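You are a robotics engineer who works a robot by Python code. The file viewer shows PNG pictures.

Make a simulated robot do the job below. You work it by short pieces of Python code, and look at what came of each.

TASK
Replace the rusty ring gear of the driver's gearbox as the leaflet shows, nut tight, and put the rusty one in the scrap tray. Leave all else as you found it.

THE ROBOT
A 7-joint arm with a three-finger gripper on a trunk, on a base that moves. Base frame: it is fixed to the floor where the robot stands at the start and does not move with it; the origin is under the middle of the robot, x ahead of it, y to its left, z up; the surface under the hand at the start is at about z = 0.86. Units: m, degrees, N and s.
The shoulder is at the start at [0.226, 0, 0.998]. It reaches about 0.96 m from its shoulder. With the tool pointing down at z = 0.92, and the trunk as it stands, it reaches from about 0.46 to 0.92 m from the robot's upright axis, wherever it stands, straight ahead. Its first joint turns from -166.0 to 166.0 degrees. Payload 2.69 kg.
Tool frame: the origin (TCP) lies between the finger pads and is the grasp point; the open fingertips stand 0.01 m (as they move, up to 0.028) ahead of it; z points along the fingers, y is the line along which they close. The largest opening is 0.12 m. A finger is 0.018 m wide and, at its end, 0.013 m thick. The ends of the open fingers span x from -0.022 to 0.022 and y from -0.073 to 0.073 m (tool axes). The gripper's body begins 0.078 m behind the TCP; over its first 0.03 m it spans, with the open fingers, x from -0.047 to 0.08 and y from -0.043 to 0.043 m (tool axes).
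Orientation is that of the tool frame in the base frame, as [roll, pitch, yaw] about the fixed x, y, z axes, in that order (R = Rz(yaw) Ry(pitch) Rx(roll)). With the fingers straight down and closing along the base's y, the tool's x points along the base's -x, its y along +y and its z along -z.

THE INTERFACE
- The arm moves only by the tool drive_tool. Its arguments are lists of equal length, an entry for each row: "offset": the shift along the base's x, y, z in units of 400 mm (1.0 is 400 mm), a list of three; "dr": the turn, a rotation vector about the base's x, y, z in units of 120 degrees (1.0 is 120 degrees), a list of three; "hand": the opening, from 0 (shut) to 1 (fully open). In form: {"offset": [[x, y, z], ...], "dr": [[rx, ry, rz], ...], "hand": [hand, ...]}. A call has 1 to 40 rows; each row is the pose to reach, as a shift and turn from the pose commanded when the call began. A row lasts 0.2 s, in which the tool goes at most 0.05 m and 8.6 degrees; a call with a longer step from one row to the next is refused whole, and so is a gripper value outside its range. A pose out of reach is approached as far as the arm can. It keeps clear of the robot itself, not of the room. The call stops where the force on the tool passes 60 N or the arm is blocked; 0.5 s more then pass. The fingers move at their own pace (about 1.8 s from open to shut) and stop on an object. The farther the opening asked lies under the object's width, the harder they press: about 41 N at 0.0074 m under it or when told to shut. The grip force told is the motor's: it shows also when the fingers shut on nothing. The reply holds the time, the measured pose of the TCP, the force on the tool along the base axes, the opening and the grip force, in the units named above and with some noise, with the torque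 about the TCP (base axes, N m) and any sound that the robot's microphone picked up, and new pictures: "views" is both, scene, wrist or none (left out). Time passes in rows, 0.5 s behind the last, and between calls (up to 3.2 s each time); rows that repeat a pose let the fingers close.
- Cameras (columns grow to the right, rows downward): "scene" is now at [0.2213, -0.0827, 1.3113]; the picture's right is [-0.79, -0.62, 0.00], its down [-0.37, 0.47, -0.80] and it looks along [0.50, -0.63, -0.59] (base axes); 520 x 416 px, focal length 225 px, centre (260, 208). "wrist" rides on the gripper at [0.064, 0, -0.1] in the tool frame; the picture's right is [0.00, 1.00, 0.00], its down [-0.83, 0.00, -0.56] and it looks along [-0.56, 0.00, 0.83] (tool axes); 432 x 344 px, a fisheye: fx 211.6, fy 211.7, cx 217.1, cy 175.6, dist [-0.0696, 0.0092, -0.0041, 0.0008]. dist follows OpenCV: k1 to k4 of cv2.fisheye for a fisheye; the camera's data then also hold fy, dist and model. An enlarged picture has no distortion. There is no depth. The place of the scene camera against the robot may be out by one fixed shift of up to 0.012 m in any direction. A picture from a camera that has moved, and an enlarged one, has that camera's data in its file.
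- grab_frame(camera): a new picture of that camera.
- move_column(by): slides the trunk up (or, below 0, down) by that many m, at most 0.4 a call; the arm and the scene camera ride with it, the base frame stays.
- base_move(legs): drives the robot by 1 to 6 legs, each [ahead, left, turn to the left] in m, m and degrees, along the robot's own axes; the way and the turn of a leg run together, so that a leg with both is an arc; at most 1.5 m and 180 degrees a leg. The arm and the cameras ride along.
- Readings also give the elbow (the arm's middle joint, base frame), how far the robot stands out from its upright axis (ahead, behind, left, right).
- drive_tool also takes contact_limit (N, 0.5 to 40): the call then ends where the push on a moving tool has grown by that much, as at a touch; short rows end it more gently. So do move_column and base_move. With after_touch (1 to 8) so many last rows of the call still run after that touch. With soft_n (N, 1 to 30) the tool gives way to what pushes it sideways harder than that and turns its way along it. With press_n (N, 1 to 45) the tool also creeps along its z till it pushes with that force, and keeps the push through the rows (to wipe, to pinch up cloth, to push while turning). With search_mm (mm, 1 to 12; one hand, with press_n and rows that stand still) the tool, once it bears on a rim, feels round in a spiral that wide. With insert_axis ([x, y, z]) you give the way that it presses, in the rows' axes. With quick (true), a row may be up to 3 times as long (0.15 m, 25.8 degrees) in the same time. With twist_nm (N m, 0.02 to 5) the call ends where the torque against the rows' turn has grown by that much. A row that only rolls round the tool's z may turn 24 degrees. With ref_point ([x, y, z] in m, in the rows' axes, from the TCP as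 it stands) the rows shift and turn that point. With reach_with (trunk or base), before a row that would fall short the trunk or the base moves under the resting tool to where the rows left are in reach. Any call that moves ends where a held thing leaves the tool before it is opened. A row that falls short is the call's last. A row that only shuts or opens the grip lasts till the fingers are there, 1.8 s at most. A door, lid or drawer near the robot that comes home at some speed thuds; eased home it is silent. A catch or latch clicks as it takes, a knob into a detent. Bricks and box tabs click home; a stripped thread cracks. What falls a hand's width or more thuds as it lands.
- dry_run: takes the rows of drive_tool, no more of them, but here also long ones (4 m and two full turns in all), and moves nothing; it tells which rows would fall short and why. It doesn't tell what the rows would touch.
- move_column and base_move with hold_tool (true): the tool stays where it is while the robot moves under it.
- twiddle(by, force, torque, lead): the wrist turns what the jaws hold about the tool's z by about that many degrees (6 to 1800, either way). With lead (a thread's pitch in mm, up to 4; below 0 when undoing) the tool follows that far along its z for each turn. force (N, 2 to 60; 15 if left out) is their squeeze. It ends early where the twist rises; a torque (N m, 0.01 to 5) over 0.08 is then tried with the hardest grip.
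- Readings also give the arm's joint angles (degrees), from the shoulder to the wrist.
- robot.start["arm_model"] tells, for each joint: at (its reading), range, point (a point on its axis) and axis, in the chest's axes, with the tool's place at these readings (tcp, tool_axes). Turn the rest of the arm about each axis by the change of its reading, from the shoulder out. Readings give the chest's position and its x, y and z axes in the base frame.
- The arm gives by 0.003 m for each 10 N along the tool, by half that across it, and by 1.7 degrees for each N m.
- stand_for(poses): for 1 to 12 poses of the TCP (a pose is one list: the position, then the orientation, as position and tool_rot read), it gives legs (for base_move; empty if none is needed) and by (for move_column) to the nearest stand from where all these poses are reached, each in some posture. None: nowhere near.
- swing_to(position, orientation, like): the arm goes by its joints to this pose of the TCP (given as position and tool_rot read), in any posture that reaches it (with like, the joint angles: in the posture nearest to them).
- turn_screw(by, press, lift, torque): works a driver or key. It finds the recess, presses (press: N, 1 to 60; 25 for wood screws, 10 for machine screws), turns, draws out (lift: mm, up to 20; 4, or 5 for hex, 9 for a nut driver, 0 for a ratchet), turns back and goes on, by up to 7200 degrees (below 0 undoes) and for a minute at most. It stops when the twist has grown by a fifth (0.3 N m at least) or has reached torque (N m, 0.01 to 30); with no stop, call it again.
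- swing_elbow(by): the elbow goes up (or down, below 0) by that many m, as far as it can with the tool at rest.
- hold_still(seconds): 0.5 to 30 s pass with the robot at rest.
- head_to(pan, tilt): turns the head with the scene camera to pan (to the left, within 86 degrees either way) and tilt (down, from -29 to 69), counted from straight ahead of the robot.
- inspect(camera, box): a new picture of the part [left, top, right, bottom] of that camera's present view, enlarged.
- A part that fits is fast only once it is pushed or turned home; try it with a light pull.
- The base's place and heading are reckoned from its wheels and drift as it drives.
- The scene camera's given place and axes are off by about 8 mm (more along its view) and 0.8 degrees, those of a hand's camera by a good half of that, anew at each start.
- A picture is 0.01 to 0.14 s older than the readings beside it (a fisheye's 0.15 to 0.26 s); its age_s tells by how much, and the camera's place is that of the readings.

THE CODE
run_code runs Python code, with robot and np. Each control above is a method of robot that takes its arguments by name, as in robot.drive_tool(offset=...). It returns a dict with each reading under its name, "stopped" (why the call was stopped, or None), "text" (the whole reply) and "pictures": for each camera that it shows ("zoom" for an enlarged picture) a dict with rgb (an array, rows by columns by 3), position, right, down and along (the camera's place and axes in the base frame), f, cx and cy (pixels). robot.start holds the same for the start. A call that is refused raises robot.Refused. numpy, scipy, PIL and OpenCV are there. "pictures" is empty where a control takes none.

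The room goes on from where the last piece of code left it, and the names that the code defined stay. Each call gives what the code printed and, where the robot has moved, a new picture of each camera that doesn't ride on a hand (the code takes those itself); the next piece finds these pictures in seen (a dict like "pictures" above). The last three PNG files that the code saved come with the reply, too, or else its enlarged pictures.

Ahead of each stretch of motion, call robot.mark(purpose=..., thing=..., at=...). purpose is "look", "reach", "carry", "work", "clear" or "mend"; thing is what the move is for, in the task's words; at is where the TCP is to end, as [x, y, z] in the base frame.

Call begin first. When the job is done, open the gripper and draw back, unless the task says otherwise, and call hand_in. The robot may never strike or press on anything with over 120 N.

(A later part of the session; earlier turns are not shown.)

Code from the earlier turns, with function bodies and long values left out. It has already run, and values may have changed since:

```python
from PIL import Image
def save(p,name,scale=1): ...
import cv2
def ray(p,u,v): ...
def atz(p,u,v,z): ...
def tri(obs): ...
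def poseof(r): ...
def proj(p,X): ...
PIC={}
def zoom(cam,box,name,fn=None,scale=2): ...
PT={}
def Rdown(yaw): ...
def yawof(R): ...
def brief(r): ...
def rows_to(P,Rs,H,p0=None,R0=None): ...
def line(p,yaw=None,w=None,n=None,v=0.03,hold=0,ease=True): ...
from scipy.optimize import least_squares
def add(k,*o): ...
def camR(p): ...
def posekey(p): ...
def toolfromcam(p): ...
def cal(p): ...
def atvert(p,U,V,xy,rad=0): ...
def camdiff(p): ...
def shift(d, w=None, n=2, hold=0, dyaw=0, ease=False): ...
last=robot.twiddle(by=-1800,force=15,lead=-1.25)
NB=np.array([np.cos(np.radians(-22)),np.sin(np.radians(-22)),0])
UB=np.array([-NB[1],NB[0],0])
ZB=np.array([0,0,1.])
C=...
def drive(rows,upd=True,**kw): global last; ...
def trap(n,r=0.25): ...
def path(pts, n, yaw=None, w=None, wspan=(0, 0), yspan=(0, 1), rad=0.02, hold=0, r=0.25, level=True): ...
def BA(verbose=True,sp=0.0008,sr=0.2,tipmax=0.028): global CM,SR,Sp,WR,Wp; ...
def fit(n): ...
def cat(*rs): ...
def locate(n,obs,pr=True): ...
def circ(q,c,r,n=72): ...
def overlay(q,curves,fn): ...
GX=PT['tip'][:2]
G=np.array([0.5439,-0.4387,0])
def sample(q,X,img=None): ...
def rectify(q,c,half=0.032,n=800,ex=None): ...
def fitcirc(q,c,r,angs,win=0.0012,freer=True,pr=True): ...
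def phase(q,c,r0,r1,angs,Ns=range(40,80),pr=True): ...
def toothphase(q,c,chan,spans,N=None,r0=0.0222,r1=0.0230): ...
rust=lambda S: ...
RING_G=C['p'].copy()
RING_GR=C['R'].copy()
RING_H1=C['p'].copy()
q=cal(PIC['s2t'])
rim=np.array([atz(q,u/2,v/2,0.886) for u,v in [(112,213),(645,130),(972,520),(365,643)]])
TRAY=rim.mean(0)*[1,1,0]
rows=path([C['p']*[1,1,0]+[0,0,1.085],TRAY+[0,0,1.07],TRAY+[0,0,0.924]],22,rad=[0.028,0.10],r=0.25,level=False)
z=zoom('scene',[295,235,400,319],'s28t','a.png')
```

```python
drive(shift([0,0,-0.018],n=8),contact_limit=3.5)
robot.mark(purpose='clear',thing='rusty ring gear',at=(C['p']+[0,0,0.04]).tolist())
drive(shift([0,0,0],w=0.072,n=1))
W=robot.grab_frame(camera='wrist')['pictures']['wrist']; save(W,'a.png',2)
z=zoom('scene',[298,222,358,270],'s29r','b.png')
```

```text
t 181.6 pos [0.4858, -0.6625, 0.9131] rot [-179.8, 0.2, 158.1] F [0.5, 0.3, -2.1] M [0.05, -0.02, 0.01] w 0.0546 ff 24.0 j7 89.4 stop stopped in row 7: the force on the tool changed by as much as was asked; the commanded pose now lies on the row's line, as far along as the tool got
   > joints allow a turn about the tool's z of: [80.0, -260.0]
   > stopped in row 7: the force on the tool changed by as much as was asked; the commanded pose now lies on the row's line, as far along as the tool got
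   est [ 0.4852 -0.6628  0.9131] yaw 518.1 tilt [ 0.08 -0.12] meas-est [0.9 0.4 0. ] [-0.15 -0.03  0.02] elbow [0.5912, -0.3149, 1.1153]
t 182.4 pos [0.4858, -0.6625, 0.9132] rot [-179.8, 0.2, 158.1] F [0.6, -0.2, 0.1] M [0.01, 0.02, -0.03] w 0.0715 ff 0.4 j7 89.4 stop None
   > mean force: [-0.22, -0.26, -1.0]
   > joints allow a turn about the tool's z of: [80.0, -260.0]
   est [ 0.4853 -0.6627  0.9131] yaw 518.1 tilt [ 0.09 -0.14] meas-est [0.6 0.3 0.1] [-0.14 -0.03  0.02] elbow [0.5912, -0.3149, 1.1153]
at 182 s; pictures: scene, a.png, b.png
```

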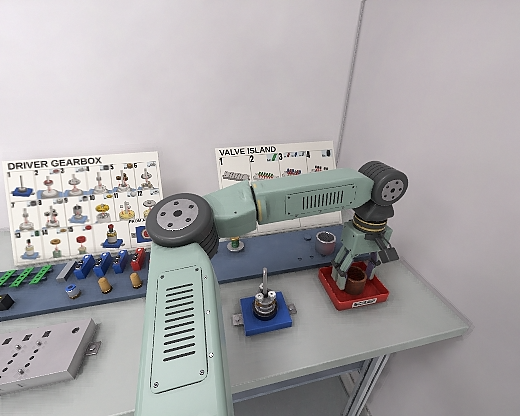

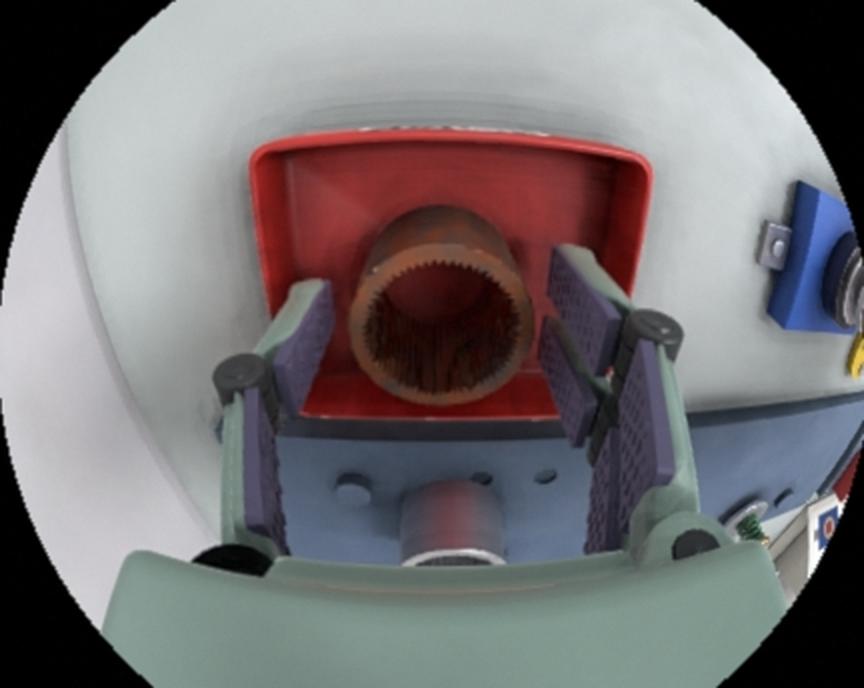

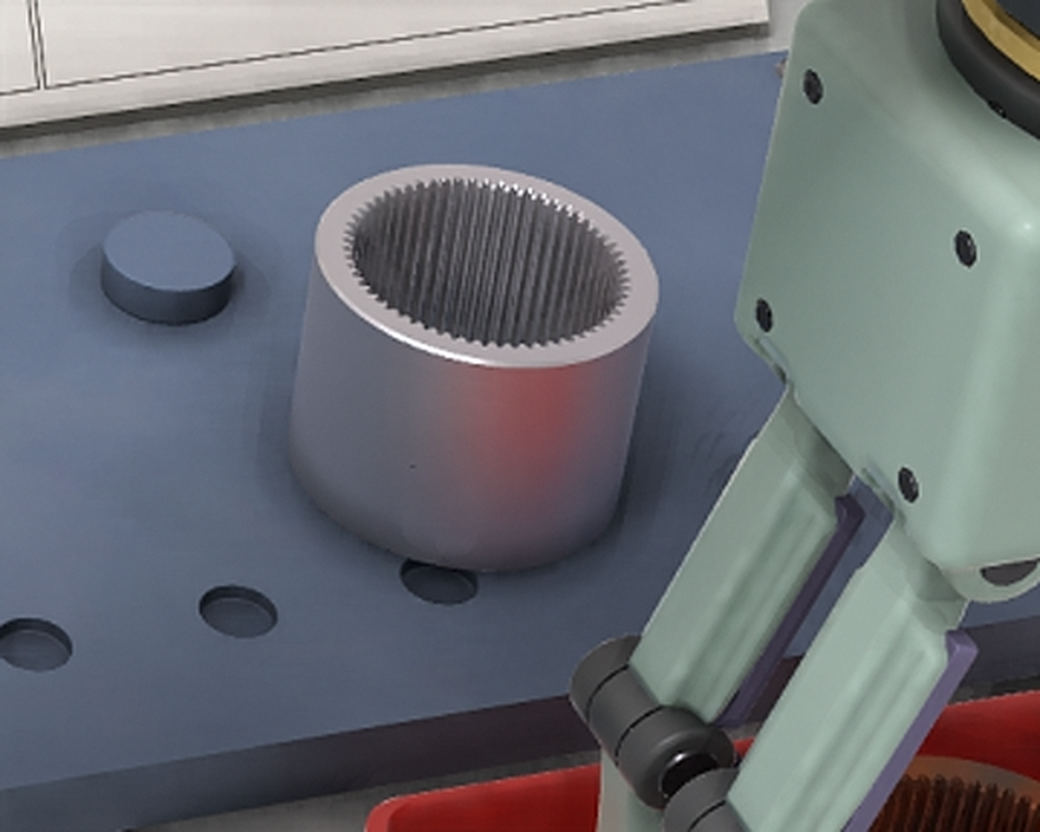

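```python
NR=np.array([0.6138,-0.7062,0])
robot.mark(purpose='reach',thing='new ring gear',at=(NR+[0,0,0.9235]).tolist())
rows=path([C['p']*[1,1,0]+[0,0,0.975],NR+[0,0,0.98],NR+[0,0,0.938]],12,w=0.074,rad=[0.04,0.035],level=False)
print(robot.dry_run(**rows)['text'])
drive(rows)
z=zoom('wrist',[140,70,300,230],'w30g','a.png'); camdiff(z)
z=zoom('wrist',[172,105,268,201],'w30r','b.png')
```

```text
every row is in reach
t 185.0 pos [0.6142, -0.7062, 0.9419] rot [179.9, 0.2, 157.9] F [2.9, -1.0, 11.9] M [0.55, -0.08, -0.11] w 0.0745 ff 2.0 j7 112.1 stop None
   > joints allow a turn about the tool's z of: [60.0, -290.0]
   est [ 0.6139 -0.7062  0.939 ] yaw 518.1 tilt [ 0.1  -0.12] meas-est [0.4 0.  3.9] [ 0.16 -0.14 -0.18] elbow [0.5791, -0.3535, 1.1078]
cam-tool [ 2.81 -0.09 -0.56] [-0.02  0.16 -0.28]
at 185 s; pictures: scene, a.png, b.png
```

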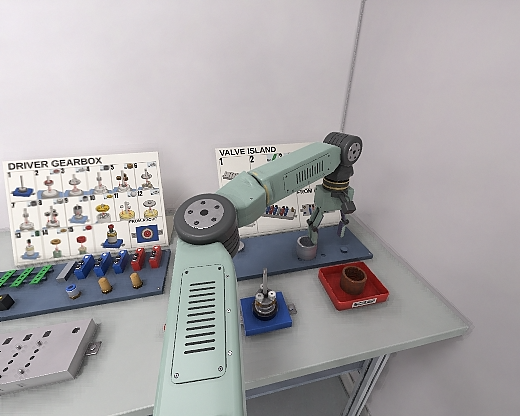

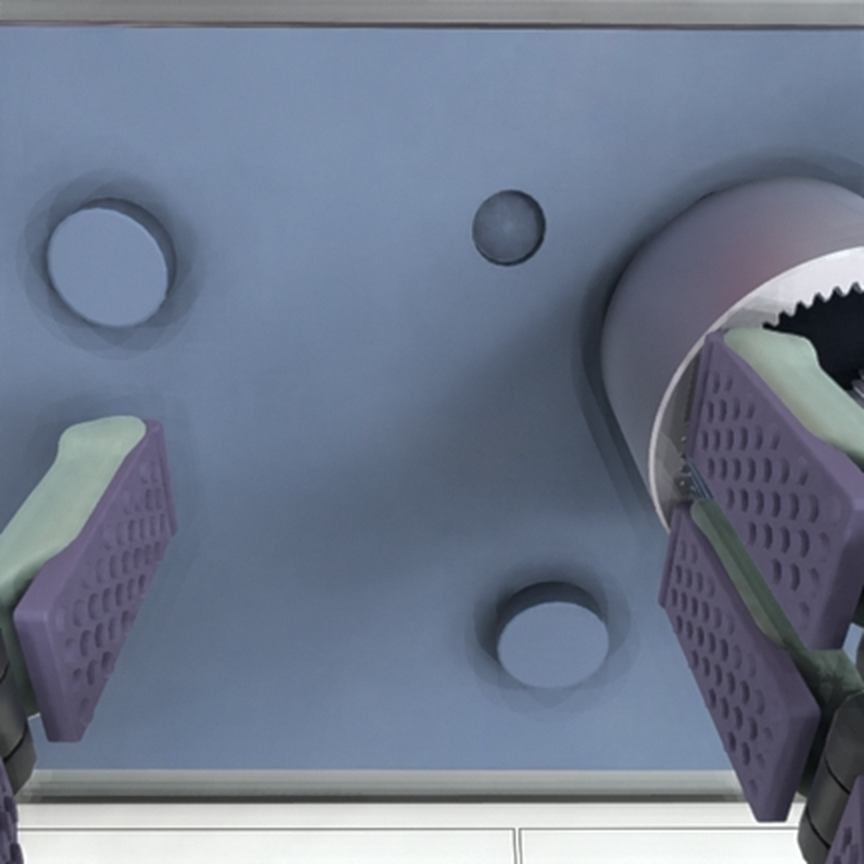

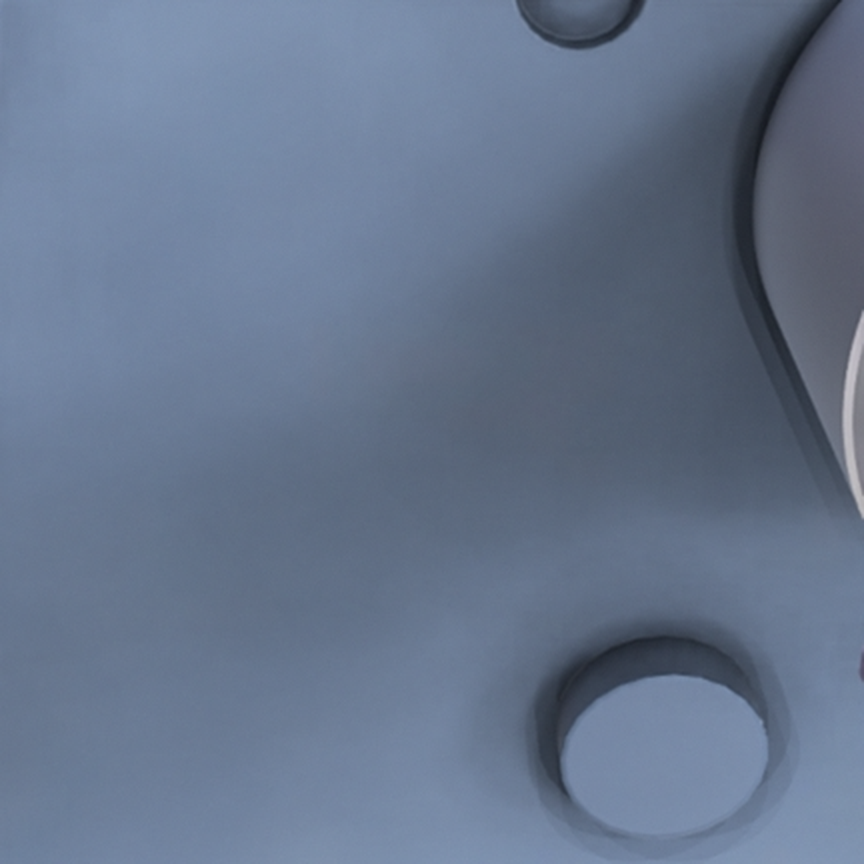

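```python
z=zoom('scene',[280,205,380,285],'s30r','a.png')
W=robot.grab_frame(camera='wrist')['pictures']['wrist']; save(W,'b.png',2)
z=zoom('wrist',[235,85,365,215],'w30x','c.png')
print(last['text'])
print(((np.array(rows['offset'])*0.4+np.array([0.4853,-0.6627,0.9131])-NR)@np.c_[NB,UB,ZB]).round(3))
```

```text
clock: 185.0
position: [0.6142, -0.7062, 0.9419]
tool_rot: [179.9, 0.2, 157.9]
ft_force: [2.9, -1.0, 11.9]
moment: [0.55, -0.08, -0.11]
width: 0.0745
finger_force: 2.0
joint angles: [-3.9, 107.1, 85.7, 69.8, 75.4, 99.8, 112.1]
elbow: [0.5791, -0.3535, 1.1078]
joints allow a turn about the tool's z of: [60.0, -290.0]
trunk travel left (down, up): [-0.576, 0.037]
robot x, y, heading: [0.0563, -0.1252, -21.9]
stands out: [0.783, 0.306, 0.306, 0.383]
chest position: [0.1707, -0.1735, 0.9996]
chest axes: [[0.9259, -0.3777, 0.0009], [0.3777, 0.9259, -0.0004], [-0.0007, 0.0007, 1.0]]
head pan, tilt: [-12.0, 30.0]
[[-0.135 -0.008  0.917]
 [-0.135 -0.008  0.929]
 [-0.134 -0.008  0.948]
 [-0.122 -0.007  0.968]
 [-0.101 -0.006  0.976]
 [-0.077 -0.004  0.977]
 [-0.054 -0.003  0.978]
 [-0.03  -0.002  0.979]
 [-0.009 -0.001  0.971]
 [-0.001 -0.     0.954]
 [-0.    -0.     0.942]
 [-0.    -0.     0.938]]
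at 185 s; pictures: a.png, b.png, c.png
```

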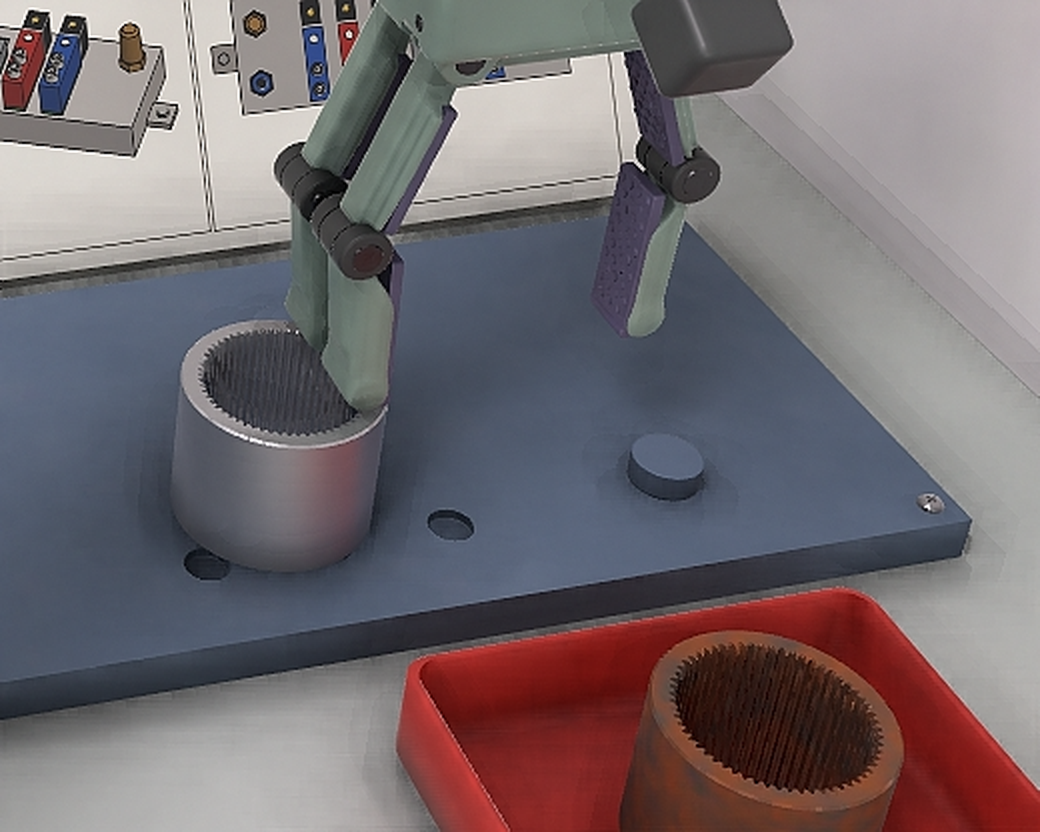

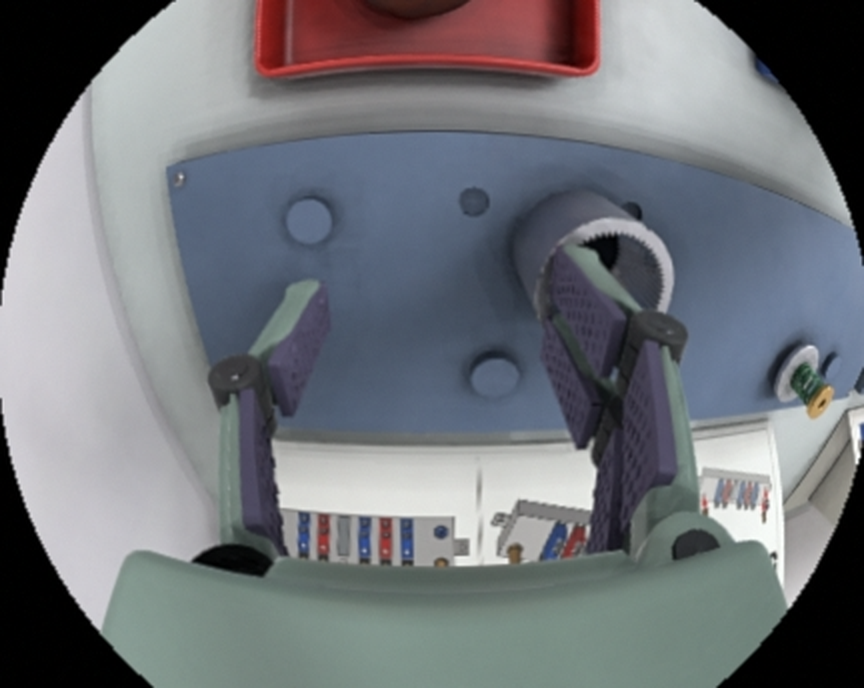

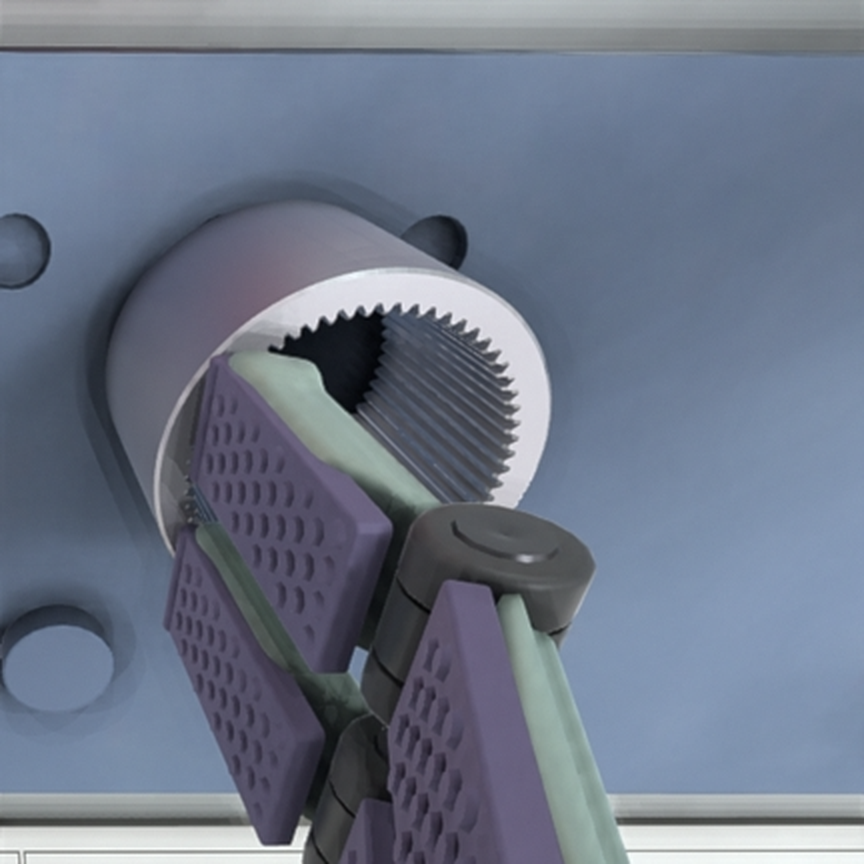

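```python
q=dict(PIC['w30x']); q['tp'],q['tR']=np.array([0.6142,-0.7062,0.9425]),C['R']; q=cal(q)
P=np.array([atz(q,u/2,v/2,0.918) for u,v in [(154,480),(200,372),(300,287),(400,267),(500,302),(551,410),(525,502)]])
s=least_squares(lambda x:np.hypot(P[:,0]-x[0],P[:,1]-x[1])-x[2],[*P.mean(0)[:2],0.028]); print(s.x,s.fun*1000,(np.r_[s.x[:2],0]-NR)@np.c_[NB,UB])
NR=np.r_[s.x[:2],0]
C['p'][2]=0.938
robot.mark(purpose='mend',thing='new ring gear',at=(NR+[0,0,0.952]).tolist())
rows=path([C['p']*[1,1,0]+[0,0,0.962],NR+[0,0,0.962],NR+[0,0,0.952]],9,w=0.074,rad=[0.01,0.01],level=False)
print(((np.array(rows['offset'])*0.4+C['p']-NR)@np.c_[NB,UB,ZB]).round(3))
drive(rows)
z=zoom('wrist',[140,70,300,230],'w31g','a.png'); camdiff(z)
z=zoom('wrist',[172,85,268,181],'w31r','b.png')
```

```text
[ 0.6313 -0.6484  0.0278] [-0.1488 -0.2844  0.6159  0.1745 -0.4751 -0.3061  0.424 ] [-0.0054  0.0601]
[[ 0.005 -0.06   0.941]
 [ 0.005 -0.06   0.949]
 [ 0.005 -0.056  0.961]
 [ 0.004 -0.043  0.962]
 [ 0.003 -0.031  0.962]
 [ 0.002 -0.018  0.962]
 [ 0.    -0.005  0.961]
 [ 0.    -0.     0.955]
 [ 0.     0.     0.952]]
t 187.1 pos [0.6299, -0.6481, 0.9526] rot [-179.9, 0.2, 158.1] F [0.2, 0.5, 0.5] M [0.01, 0.0, -0.01] w 0.074 ff 0.1 j7 111.8 stop None
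   > joints allow a turn about the tool's z of: [60.0, -290.0]
   est [ 0.631  -0.6484  0.9521] yaw 518.1 tilt [ 0.11 -0.13] meas-est [-1.4  0.3  0.6] [-0.05 -0.05  0.04] elbow [0.5974, -0.2932, 1.1142]
cam-tool [0.73 0.62 0.31] [ 0.14  0.12 -0.25]
at 187 s; pictures: scene, a.png, b.png
```

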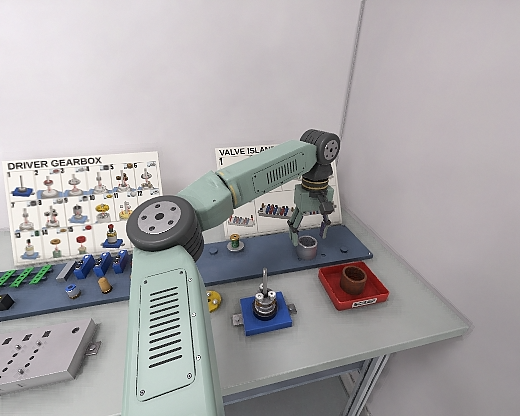

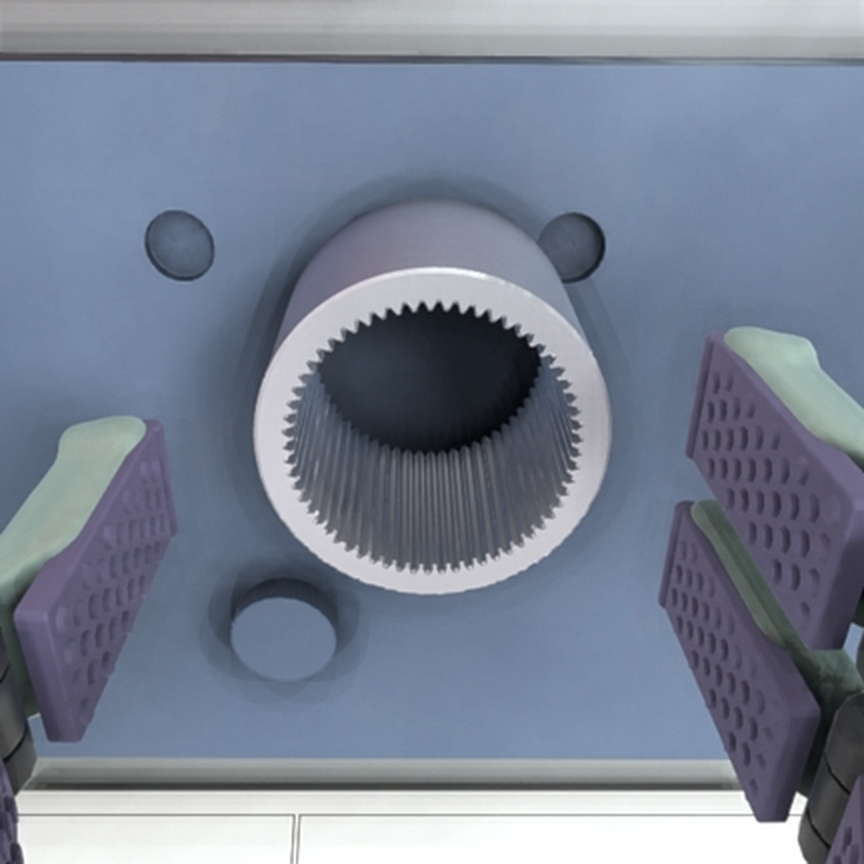

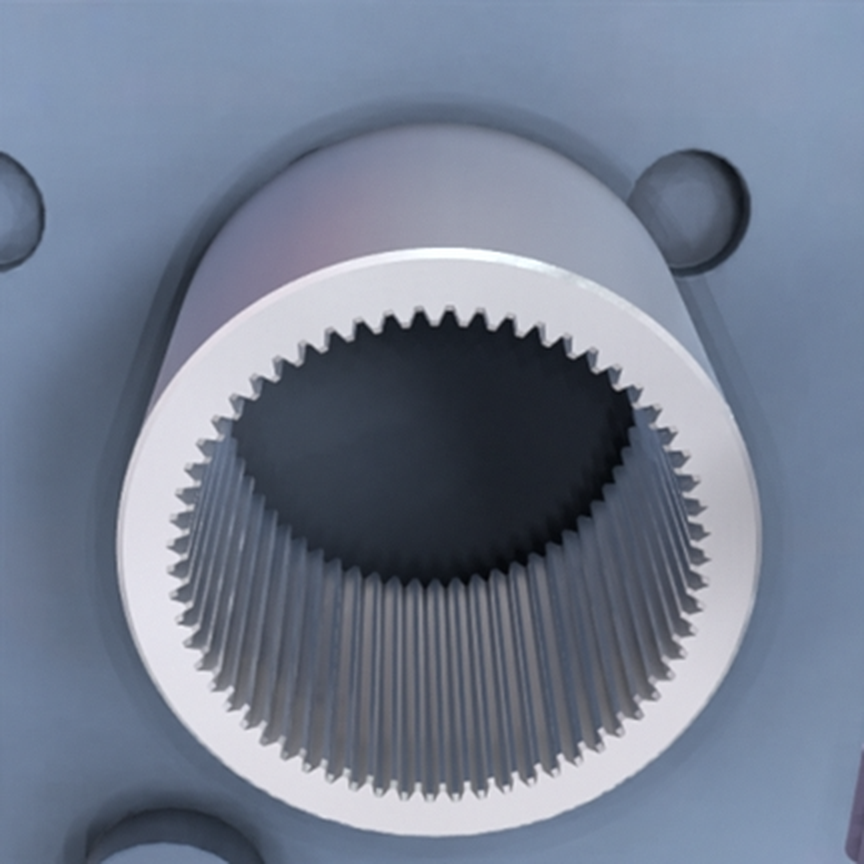

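```python
R158=Rdown(158.0)
def intool(n):
    q=dict(PIC[n]); q['tp'],q['tR']=np.zeros(3),R158; return cal(q)
def fitz(q,c,rt,angs,win=0.0015):
    # height from the known radius, along the ray through the centre
    c=np.array(c,float)
    for it in range(3):
        c,r=fitcirc(q,c,rt,angs,win=win,pr=False); c=q['position']+(c-q['position'])*rt/r; win=0.0008
    c,r=fitcirc(q,c,rt,angs,win=0.0007); return c
ANG=np.r_[np.arange(-10,80,3),np.arange(240,325,3),np.arange(110,210,3)]
qo=intool('w25r'); co,_=fitcirc(qo,[0,0,-0.0053],0.028,np.r_[np.arange(-10,50,3),np.arange(265,325,3),np.arange(110,210,3)],win=0.0008)
print('old',toothphase(qo,co,rust,[(128,188),(138,178),(20,90),(226,296)],N=60))
qn=intool('w31r'); cn=fitz(qn,[0,0,-0.034],0.0279,np.arange(0,360,3))
lum=lambda S:S.mean(1)
print('new',toothphase(qn,cn,lum,[(128,188),(138,178),(20,90),(226,296),(-52,8)],N=60),toothphase(qn,cn,lum,[(0,360)]))
Image.fromarray(np.hstack([rectify(qo,co,n=640),rectify(qn,cn,n=640)])).save('a.png')
```

```text
circle [-0.      0.0006 -0.0053] r 27.96 med res 0.025 in tool [0.25 0.54 5.3 ]
old [(128, 188, 59.5, 4.86, 17.4), (138, 178, 59.5, 4.85, 17.1), (20, 90, 60.5, 4.51, 2.9), (226, 296, 59.75, 5.72, 4.5)]
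circle [ 0.0009  0.001  -0.0355] r 27.90 med res 0.026 in tool [-0.45  1.29 35.51]
new [(128, 188, 59.25, 3.81, 45.1), (138, 178, 59.25, 3.8, 46.0), (20, 90, 60.5, 3.08, 24.0), (226, 296, 60.25, 4.49, 25.5), (-52, 8, 60.5, 3.84, 24.1)] [(0, 360, 59.5, 3.9, 28.0)]
at 187 s; pictures: a.png
```

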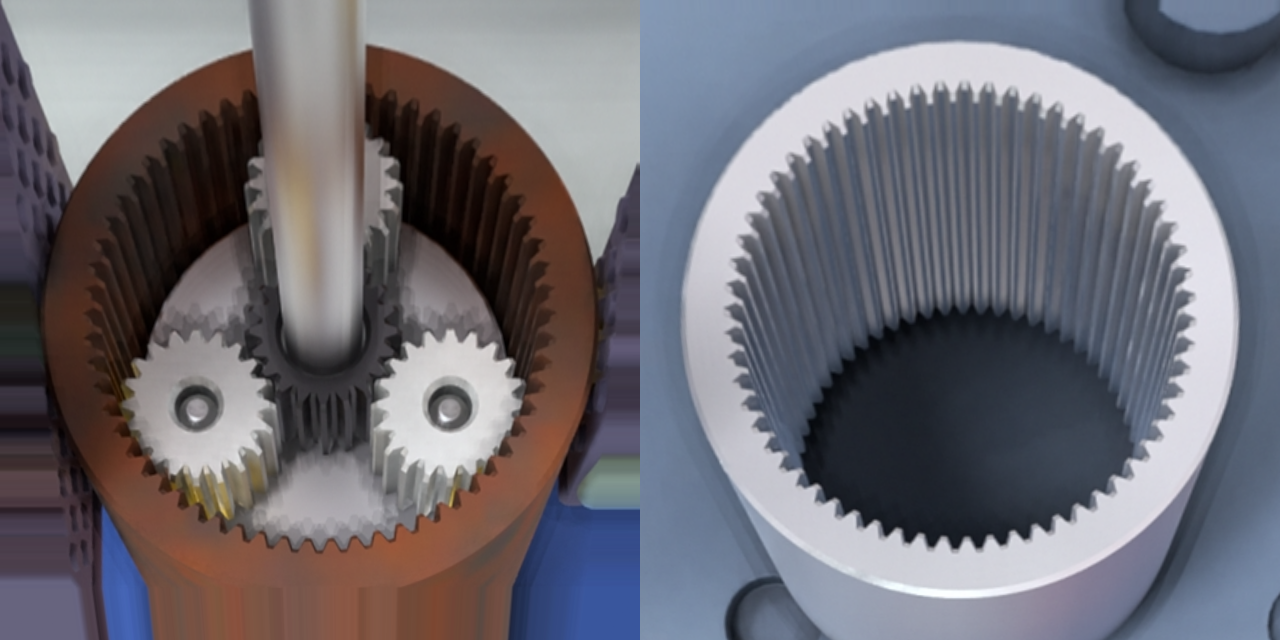

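```python
robot.mark(purpose='reach',thing='new ring gear',at=(NR+[0,0,0.923]).tolist())
d=C['R']@np.array([-0.0005,0.0008,0]); d[2]=-0.0293
drive(shift(d,w=0.068,n=6,dyaw=-1.05),contact_limit=4)
z=zoom('wrist',[172,125,268,221],'w32r','a.png')
qn=intool('w32r'); cn,_=fitcirc(qn,[0,0,-0.0055],0.028,np.arange(0,360,3),win=0.002)
print('new',toothphase(qn,cn,lum,[(128,188)],N=60))
if not last['stopped'] and np.linalg.norm(cn[:2])<0.0018:
    drive(shift([0,0,0],w=0.049,n=1,hold=3))
    z=zoom('wrist',[172,125,268,221],'w33r','b.png'); z=zoom('wrist',[140,70,300,230],'w33g','c.png')
    qn=intool('w33r'); cn,_=fitcirc(qn,[0,0,-0.0055],0.028,np.r_[np.arange(-70,50,3),np.arange(110,210,3)],win=0.0012)
    print('new',toothphase(qn,cn,lum,[(128,188)],N=60))
```

```text
t 188.7 pos [0.6306, -0.6473, 0.9218] rot [-179.8, 0.2, 157.1] F [-0.7, -0.7, -0.4] M [-0.02, 0.0, 0.0] w 0.068 ff 0.1 j7 111.9 stop None
   > joints allow a turn about the tool's z of: [60.0, -290.0]
   est [ 0.6316 -0.6477  0.9226] yaw 517.0 tilt [ 0.1  -0.14] meas-est [-1.2  0.5 -1. ] [-0.13 -0.    0.08] elbow [0.6023, -0.2876, 1.0948]
circle [ 0.0008 -0.0003 -0.0055] r 27.74 med res 0.028 in tool [-0.84  0.    5.5 ]
new [(128, 188, 59.0, 4.79, 35.9)]
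t 190.3 pos [0.6305, -0.6472, 0.923] rot [-179.8, 0.3, 157.0] F [0.5, -1.5, 0.3] M [0.03, 0.06, -0.01] w 0.0557 ff 31.7 j7 111.9 stop None
   > mean force: [0.31, -0.03, 0.14]
   > joints allow a turn about the tool's z of: [60.0, -290.0]
   est [ 0.6314 -0.6476  0.9227] yaw 517.0 tilt [ 0.12 -0.16] meas-est [-1.1  0.5  0.4] [-0.16 -0.09 -0.03] elbow [0.6023, -0.2876, 1.0948]
circle [ 0.001  -0.0005 -0.0055] r 28.05 med res 0.019 in tool [-1.13 -0.03  5.5 ]
new [(128, 188, 59.25, 4.78, 41.6)]
at 190 s; pictures: scene, a.png, b.png, c.png
```

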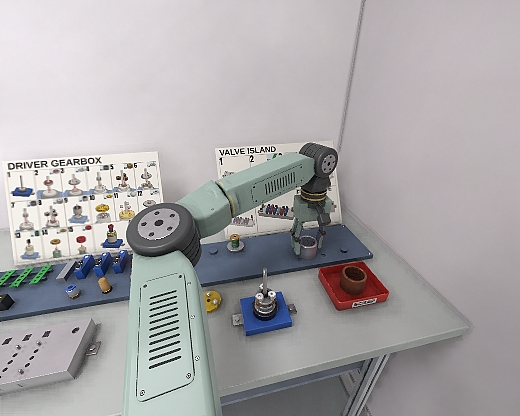

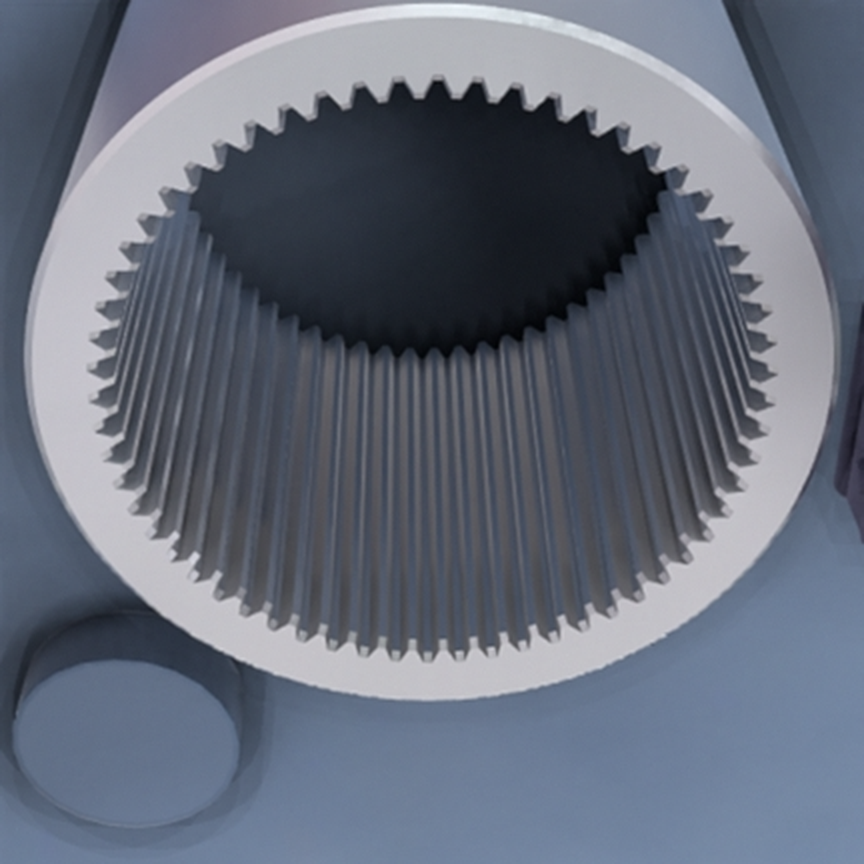

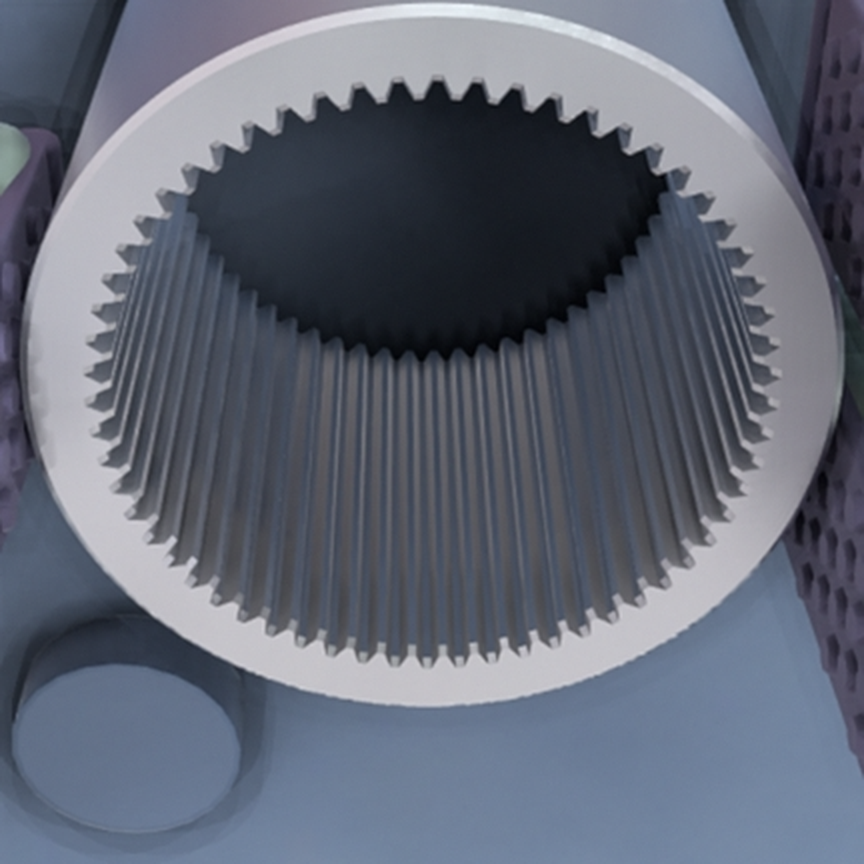

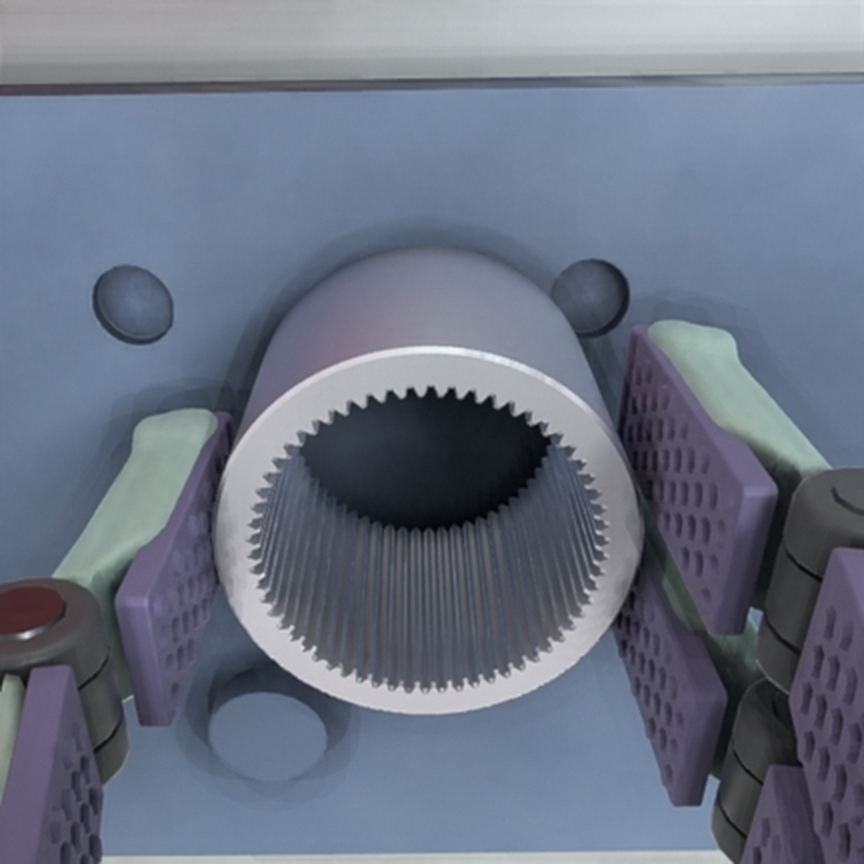

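```python
robot.mark(purpose='carry',thing='new ring gear',at=(RING_G).tolist())
T=RING_H1+RING_GR@np.array([0.0012,0.0005,0])
rows=path([C['p']*[1,1,0]+[0,0,1.04],T*[1,1,0]+[0,0,1.10],T*[1,1,0]+[0,0,0.994]],24,yaw=518.1,rad=[0.08,0.032],level=False)
print(((np.array(rows['offset'])*0.4+C['p']-G)@np.c_[NB,UB,ZB]).round(3)[10:])
drive(rows)
z=zoom('wrist',[140,70,300,230],'w34g','a.png'); camdiff(z)
z=zoom('wrist',[172,125,268,221],'w34r')
z=zoom('scene',[222,265,308,334],'s34g','b.png')
```

```text
[[ 0.097 -0.098  1.063]
 [ 0.081 -0.082  1.069]
 [ 0.065 -0.066  1.075]
 [ 0.049 -0.05   1.081]
 [ 0.033 -0.034  1.087]
 [ 0.017 -0.018  1.093]
 [ 0.002 -0.003  1.087]
 [-0.001 -0.     1.064]
 [-0.001 -0.     1.043]
 [-0.001 -0.     1.025]
 [-0.001 -0.     1.012]
 [-0.001 -0.     1.002]
 [-0.001 -0.     0.996]
 [-0.001 -0.     0.994]]
t 195.4 pos [0.5423, -0.4381, 0.9939] rot [-179.9, 0.4, 158.2] F [0.0, -0.9, -3.0] M [-0.01, 0.04, 0.0] w 0.055 ff 28.7 j7 100.4 stop None
   > joints allow a turn about the tool's z of: [70.0, -280.0]
   est [ 0.5428 -0.4383  0.994 ] yaw 518.1 tilt [ 0.14 -0.17] meas-est [-0.8  0.3 -0.1] [-0.08 -0.22  0.1 ] elbow [0.5814, -0.0938, 1.1249]
cam-tool [ 0.08 -0.31  0.88] [ 0.13  0.03 -0.12]
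at 195 s; pictures: scene, a.png, b.png
```

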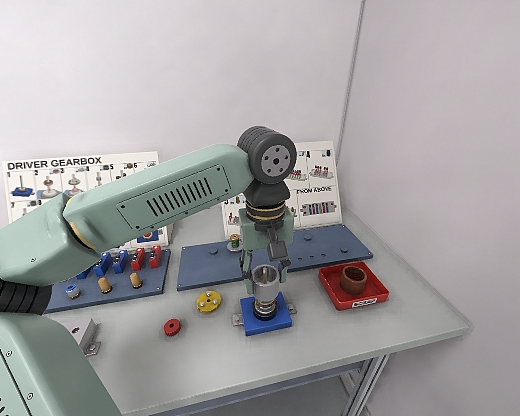

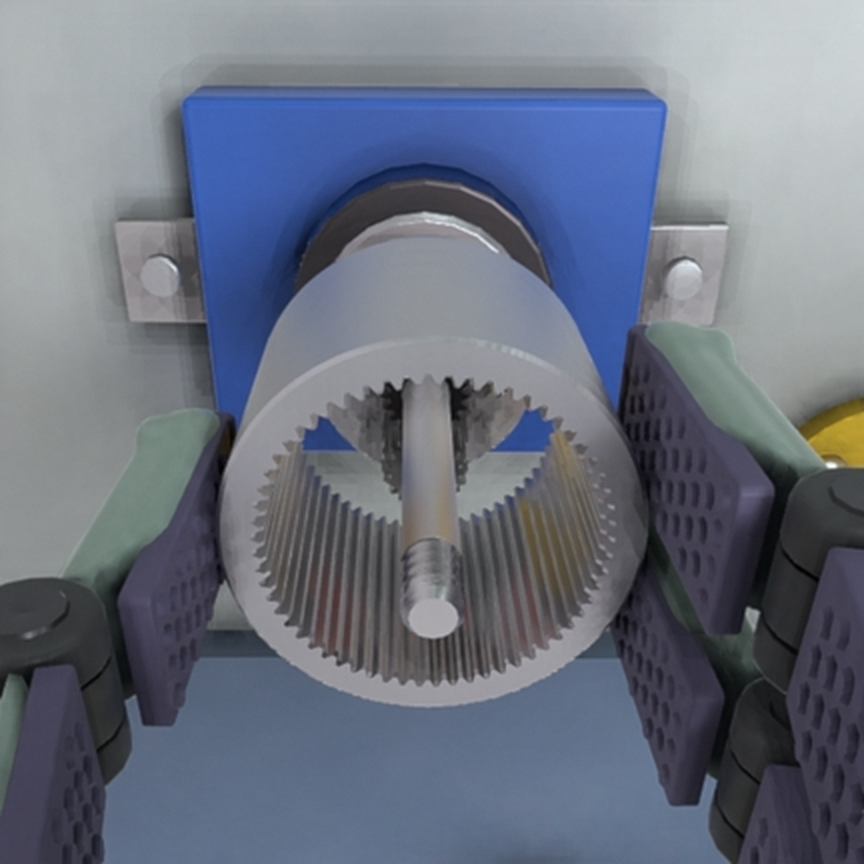

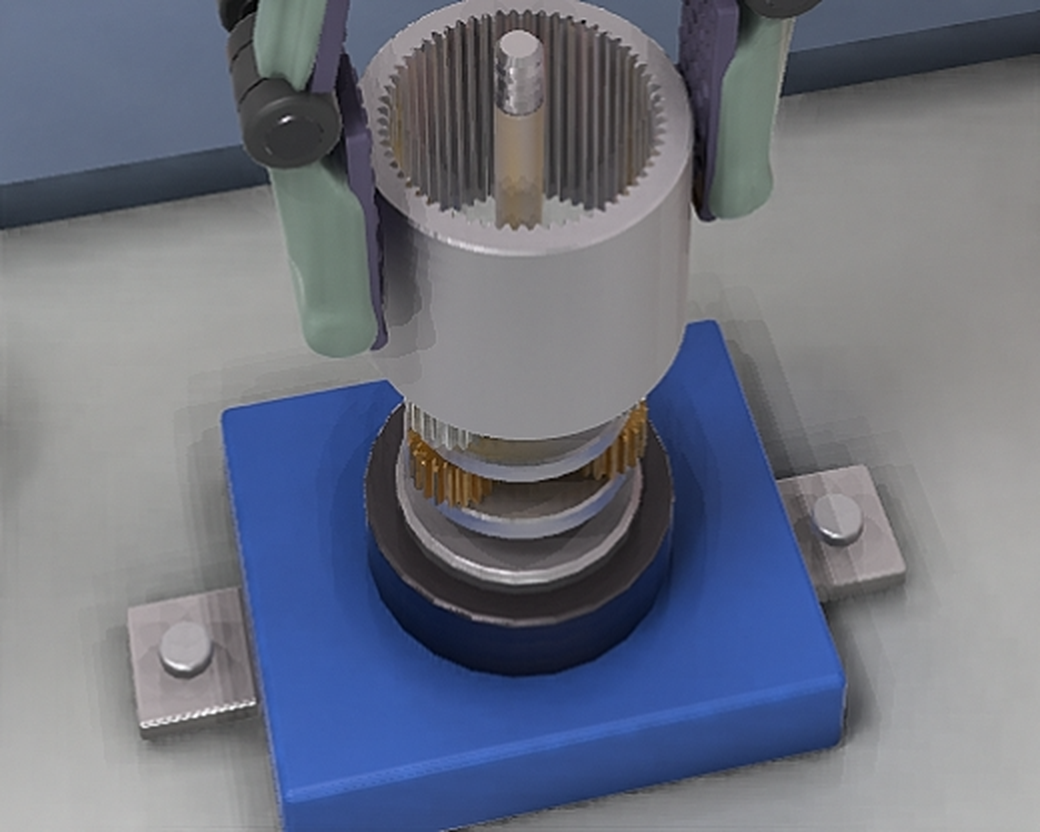

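```python
q34=locate('w34g',dict(tip=(433,617),tabL=(684,279),tabR=(160,276),cFL=(665,104),cFR=(184,101)))
Cs=dict(C); C['p']=RING_H1.copy(); C['R']=RING_GR.copy()
q27=locate('w27g',dict(tip=(435,624),tabL=(685,280),tabR=(154,277),cFL=(667,103),cFR=(178,100)))
C['p']=RING_G.copy()
q25=locate('w25g',dict(tabL=(743,349),tabR=(99,347),cFL=(733,142),cFR=(117,138)))
C.update(Cs)
qn=intool('w34r'); cn,_=fitcirc(qn,[0,0.0005,-0.0055],0.028,np.r_[np.arange(-70,50,3),np.arange(110,210,3)],win=0.0008)
print('new',toothphase(qn,cn,lum,[(128,150),(166,188),(128,188),(20,90),(226,296),(-52,8)],N=60))
for nm,q in [('old27',q27),('new34',q34),('old25',q25)]:
    zt=q['tp'][2]-0.0053
    c,r=fitcirc(q,[*GX,zt],0.028,np.r_[np.arange(-70,-30,3),np.arange(-12,50,3),np.arange(110,210,3)],win=0.0012,pr=False)
    cb,rb=fitcirc(q,[*GX,zt-0.0445],0.0279,np.r_[np.arange(110,207,2)],win=0.0012,pr=False,freer=False)
    print(nm,'top',((c-PT['tip'])@np.c_[NB,UB]*1000).round(2),round(r*1000,2),'bottom',((cb-PT['tip'])@np.c_[NB,UB]*1000).round(2),'yaw',yawof(q['tR']).round(2),'tilt',(np.degrees(q['tR'][:,2]@np.c_[NB,UB])).round(2))
Image.fromarray(np.hstack([rectify(qo,co,n=640),rectify(qn,cn,n=640)])).save('a.png')
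```

```text
w34g tool [ 0.5433 -0.4385  0.9937] d [ 0.48 -0.14 -0.22] [-0.15 -0.21 -0.17] res 0.7 tip in tool [-1.89  0.42 -7.65] axis@0.95 [-1.45  0.59 48.76]
w27g tool [ 0.5443 -0.4389  0.9908] d [ 0.29  0.37 -1.16] [ 0.12 -0.16 -0.08] res 0.6 tip in tool [ -0.81   0.55 -10.56] axis@0.95 [-0.57  0.45 45.85]
w25g tool [ 0.545  -0.4389  0.9439] d [ 1.24  0.31 -0.19] [ 0.1  -0.15 -0.15] res 1.1 tip in tool [ -0.41   0.3  -57.54] axis@0.95 [-0.17  0.22 -1.14]
circle [-0.      0.0005 -0.0055] r 27.90 med res 0.051 in tool [0.19 0.45 5.5 ]
new [(128, 150, 58.0, 0.62, 19.6), (166, 188, 59.5, 1.02, 24.7), (128, 188, 59.25, 0.88, 26.6), (20, 90, 60.0, 1.07, 13.5), (226, 296, 59.75, 2.32, 15.3), (-52, 8, 62.25, 1.35, 5.1)]
old27 top [-0.98  0.06] 27.98 bottom [-0.55  0.03] yaw 157.99 tilt [0.25 0.1 ]
new34 top [-2.07  0.07] 27.98 bottom [-1.6  -0.27] yaw 157.94 tilt [ 0.44 -0.17]
old25 top [-0.38  0.35] 27.98 bottom [0.06 0.36] yaw 157.92 tilt [0.25 0.08]
at 195 s; pictures: a.png
```

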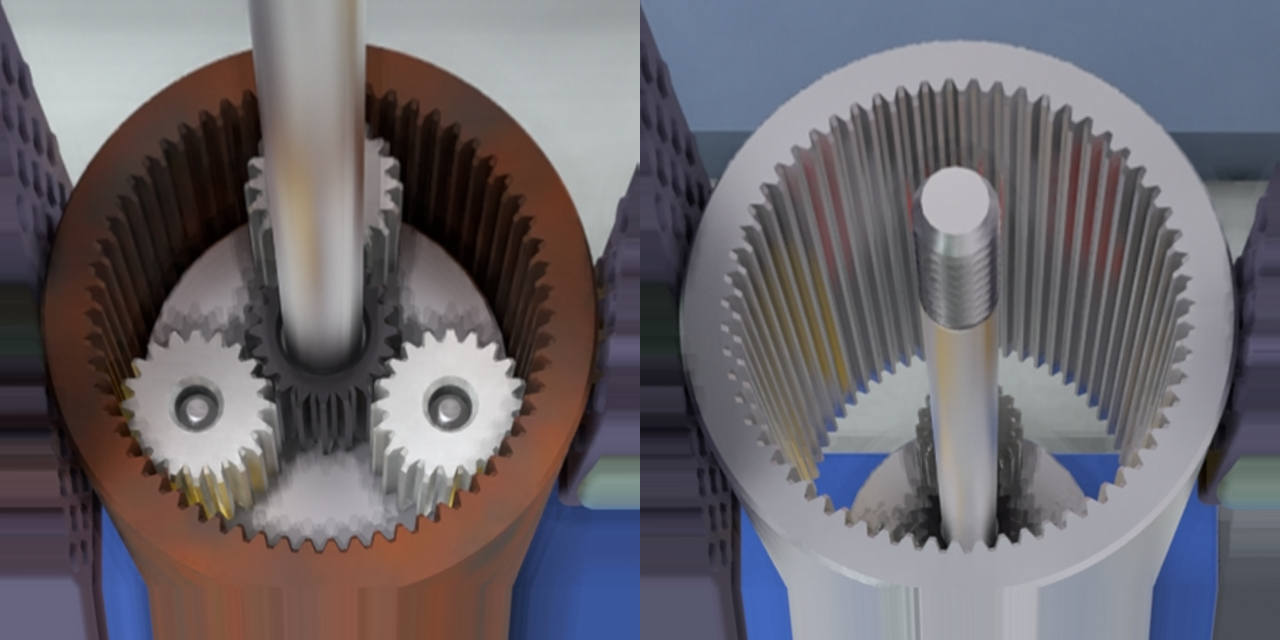

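```python
def unwrap(q,c,lo,hi,ph,r0=0.0205,r1=0.0250,ppd=12):
    a=np.radians(np.arange(lo,hi,1/ppd)); t=np.linspace(r0,r1,130)
    X=np.array(c)+np.c_[np.cos(a),np.sin(a),0*a][None]*t[:,None,None]; im=sample(q,X); im=(im-im.min())/(im.max()-im.min())*255; im=np.ascontiguousarray(im.astype(np.uint8))
    for k in range(-60,120):
        u=(ph+6*k-lo)*ppd
        if 0<=u<im.shape[1]: cv2.line(im,(int(round(u)),85),(int(round(u)),129),(0,255,0),1)
    return im
ims=[]
for lo in (113,-67,23,203):
    ims+=[unwrap(qo,co,lo,lo+90,4.85),unwrap(qn,cn,lo,lo+90,1.0)]
Image.fromarray(np.vstack(ims)).save('a.png')
```

```text
at 195 s; pictures: a.png
```

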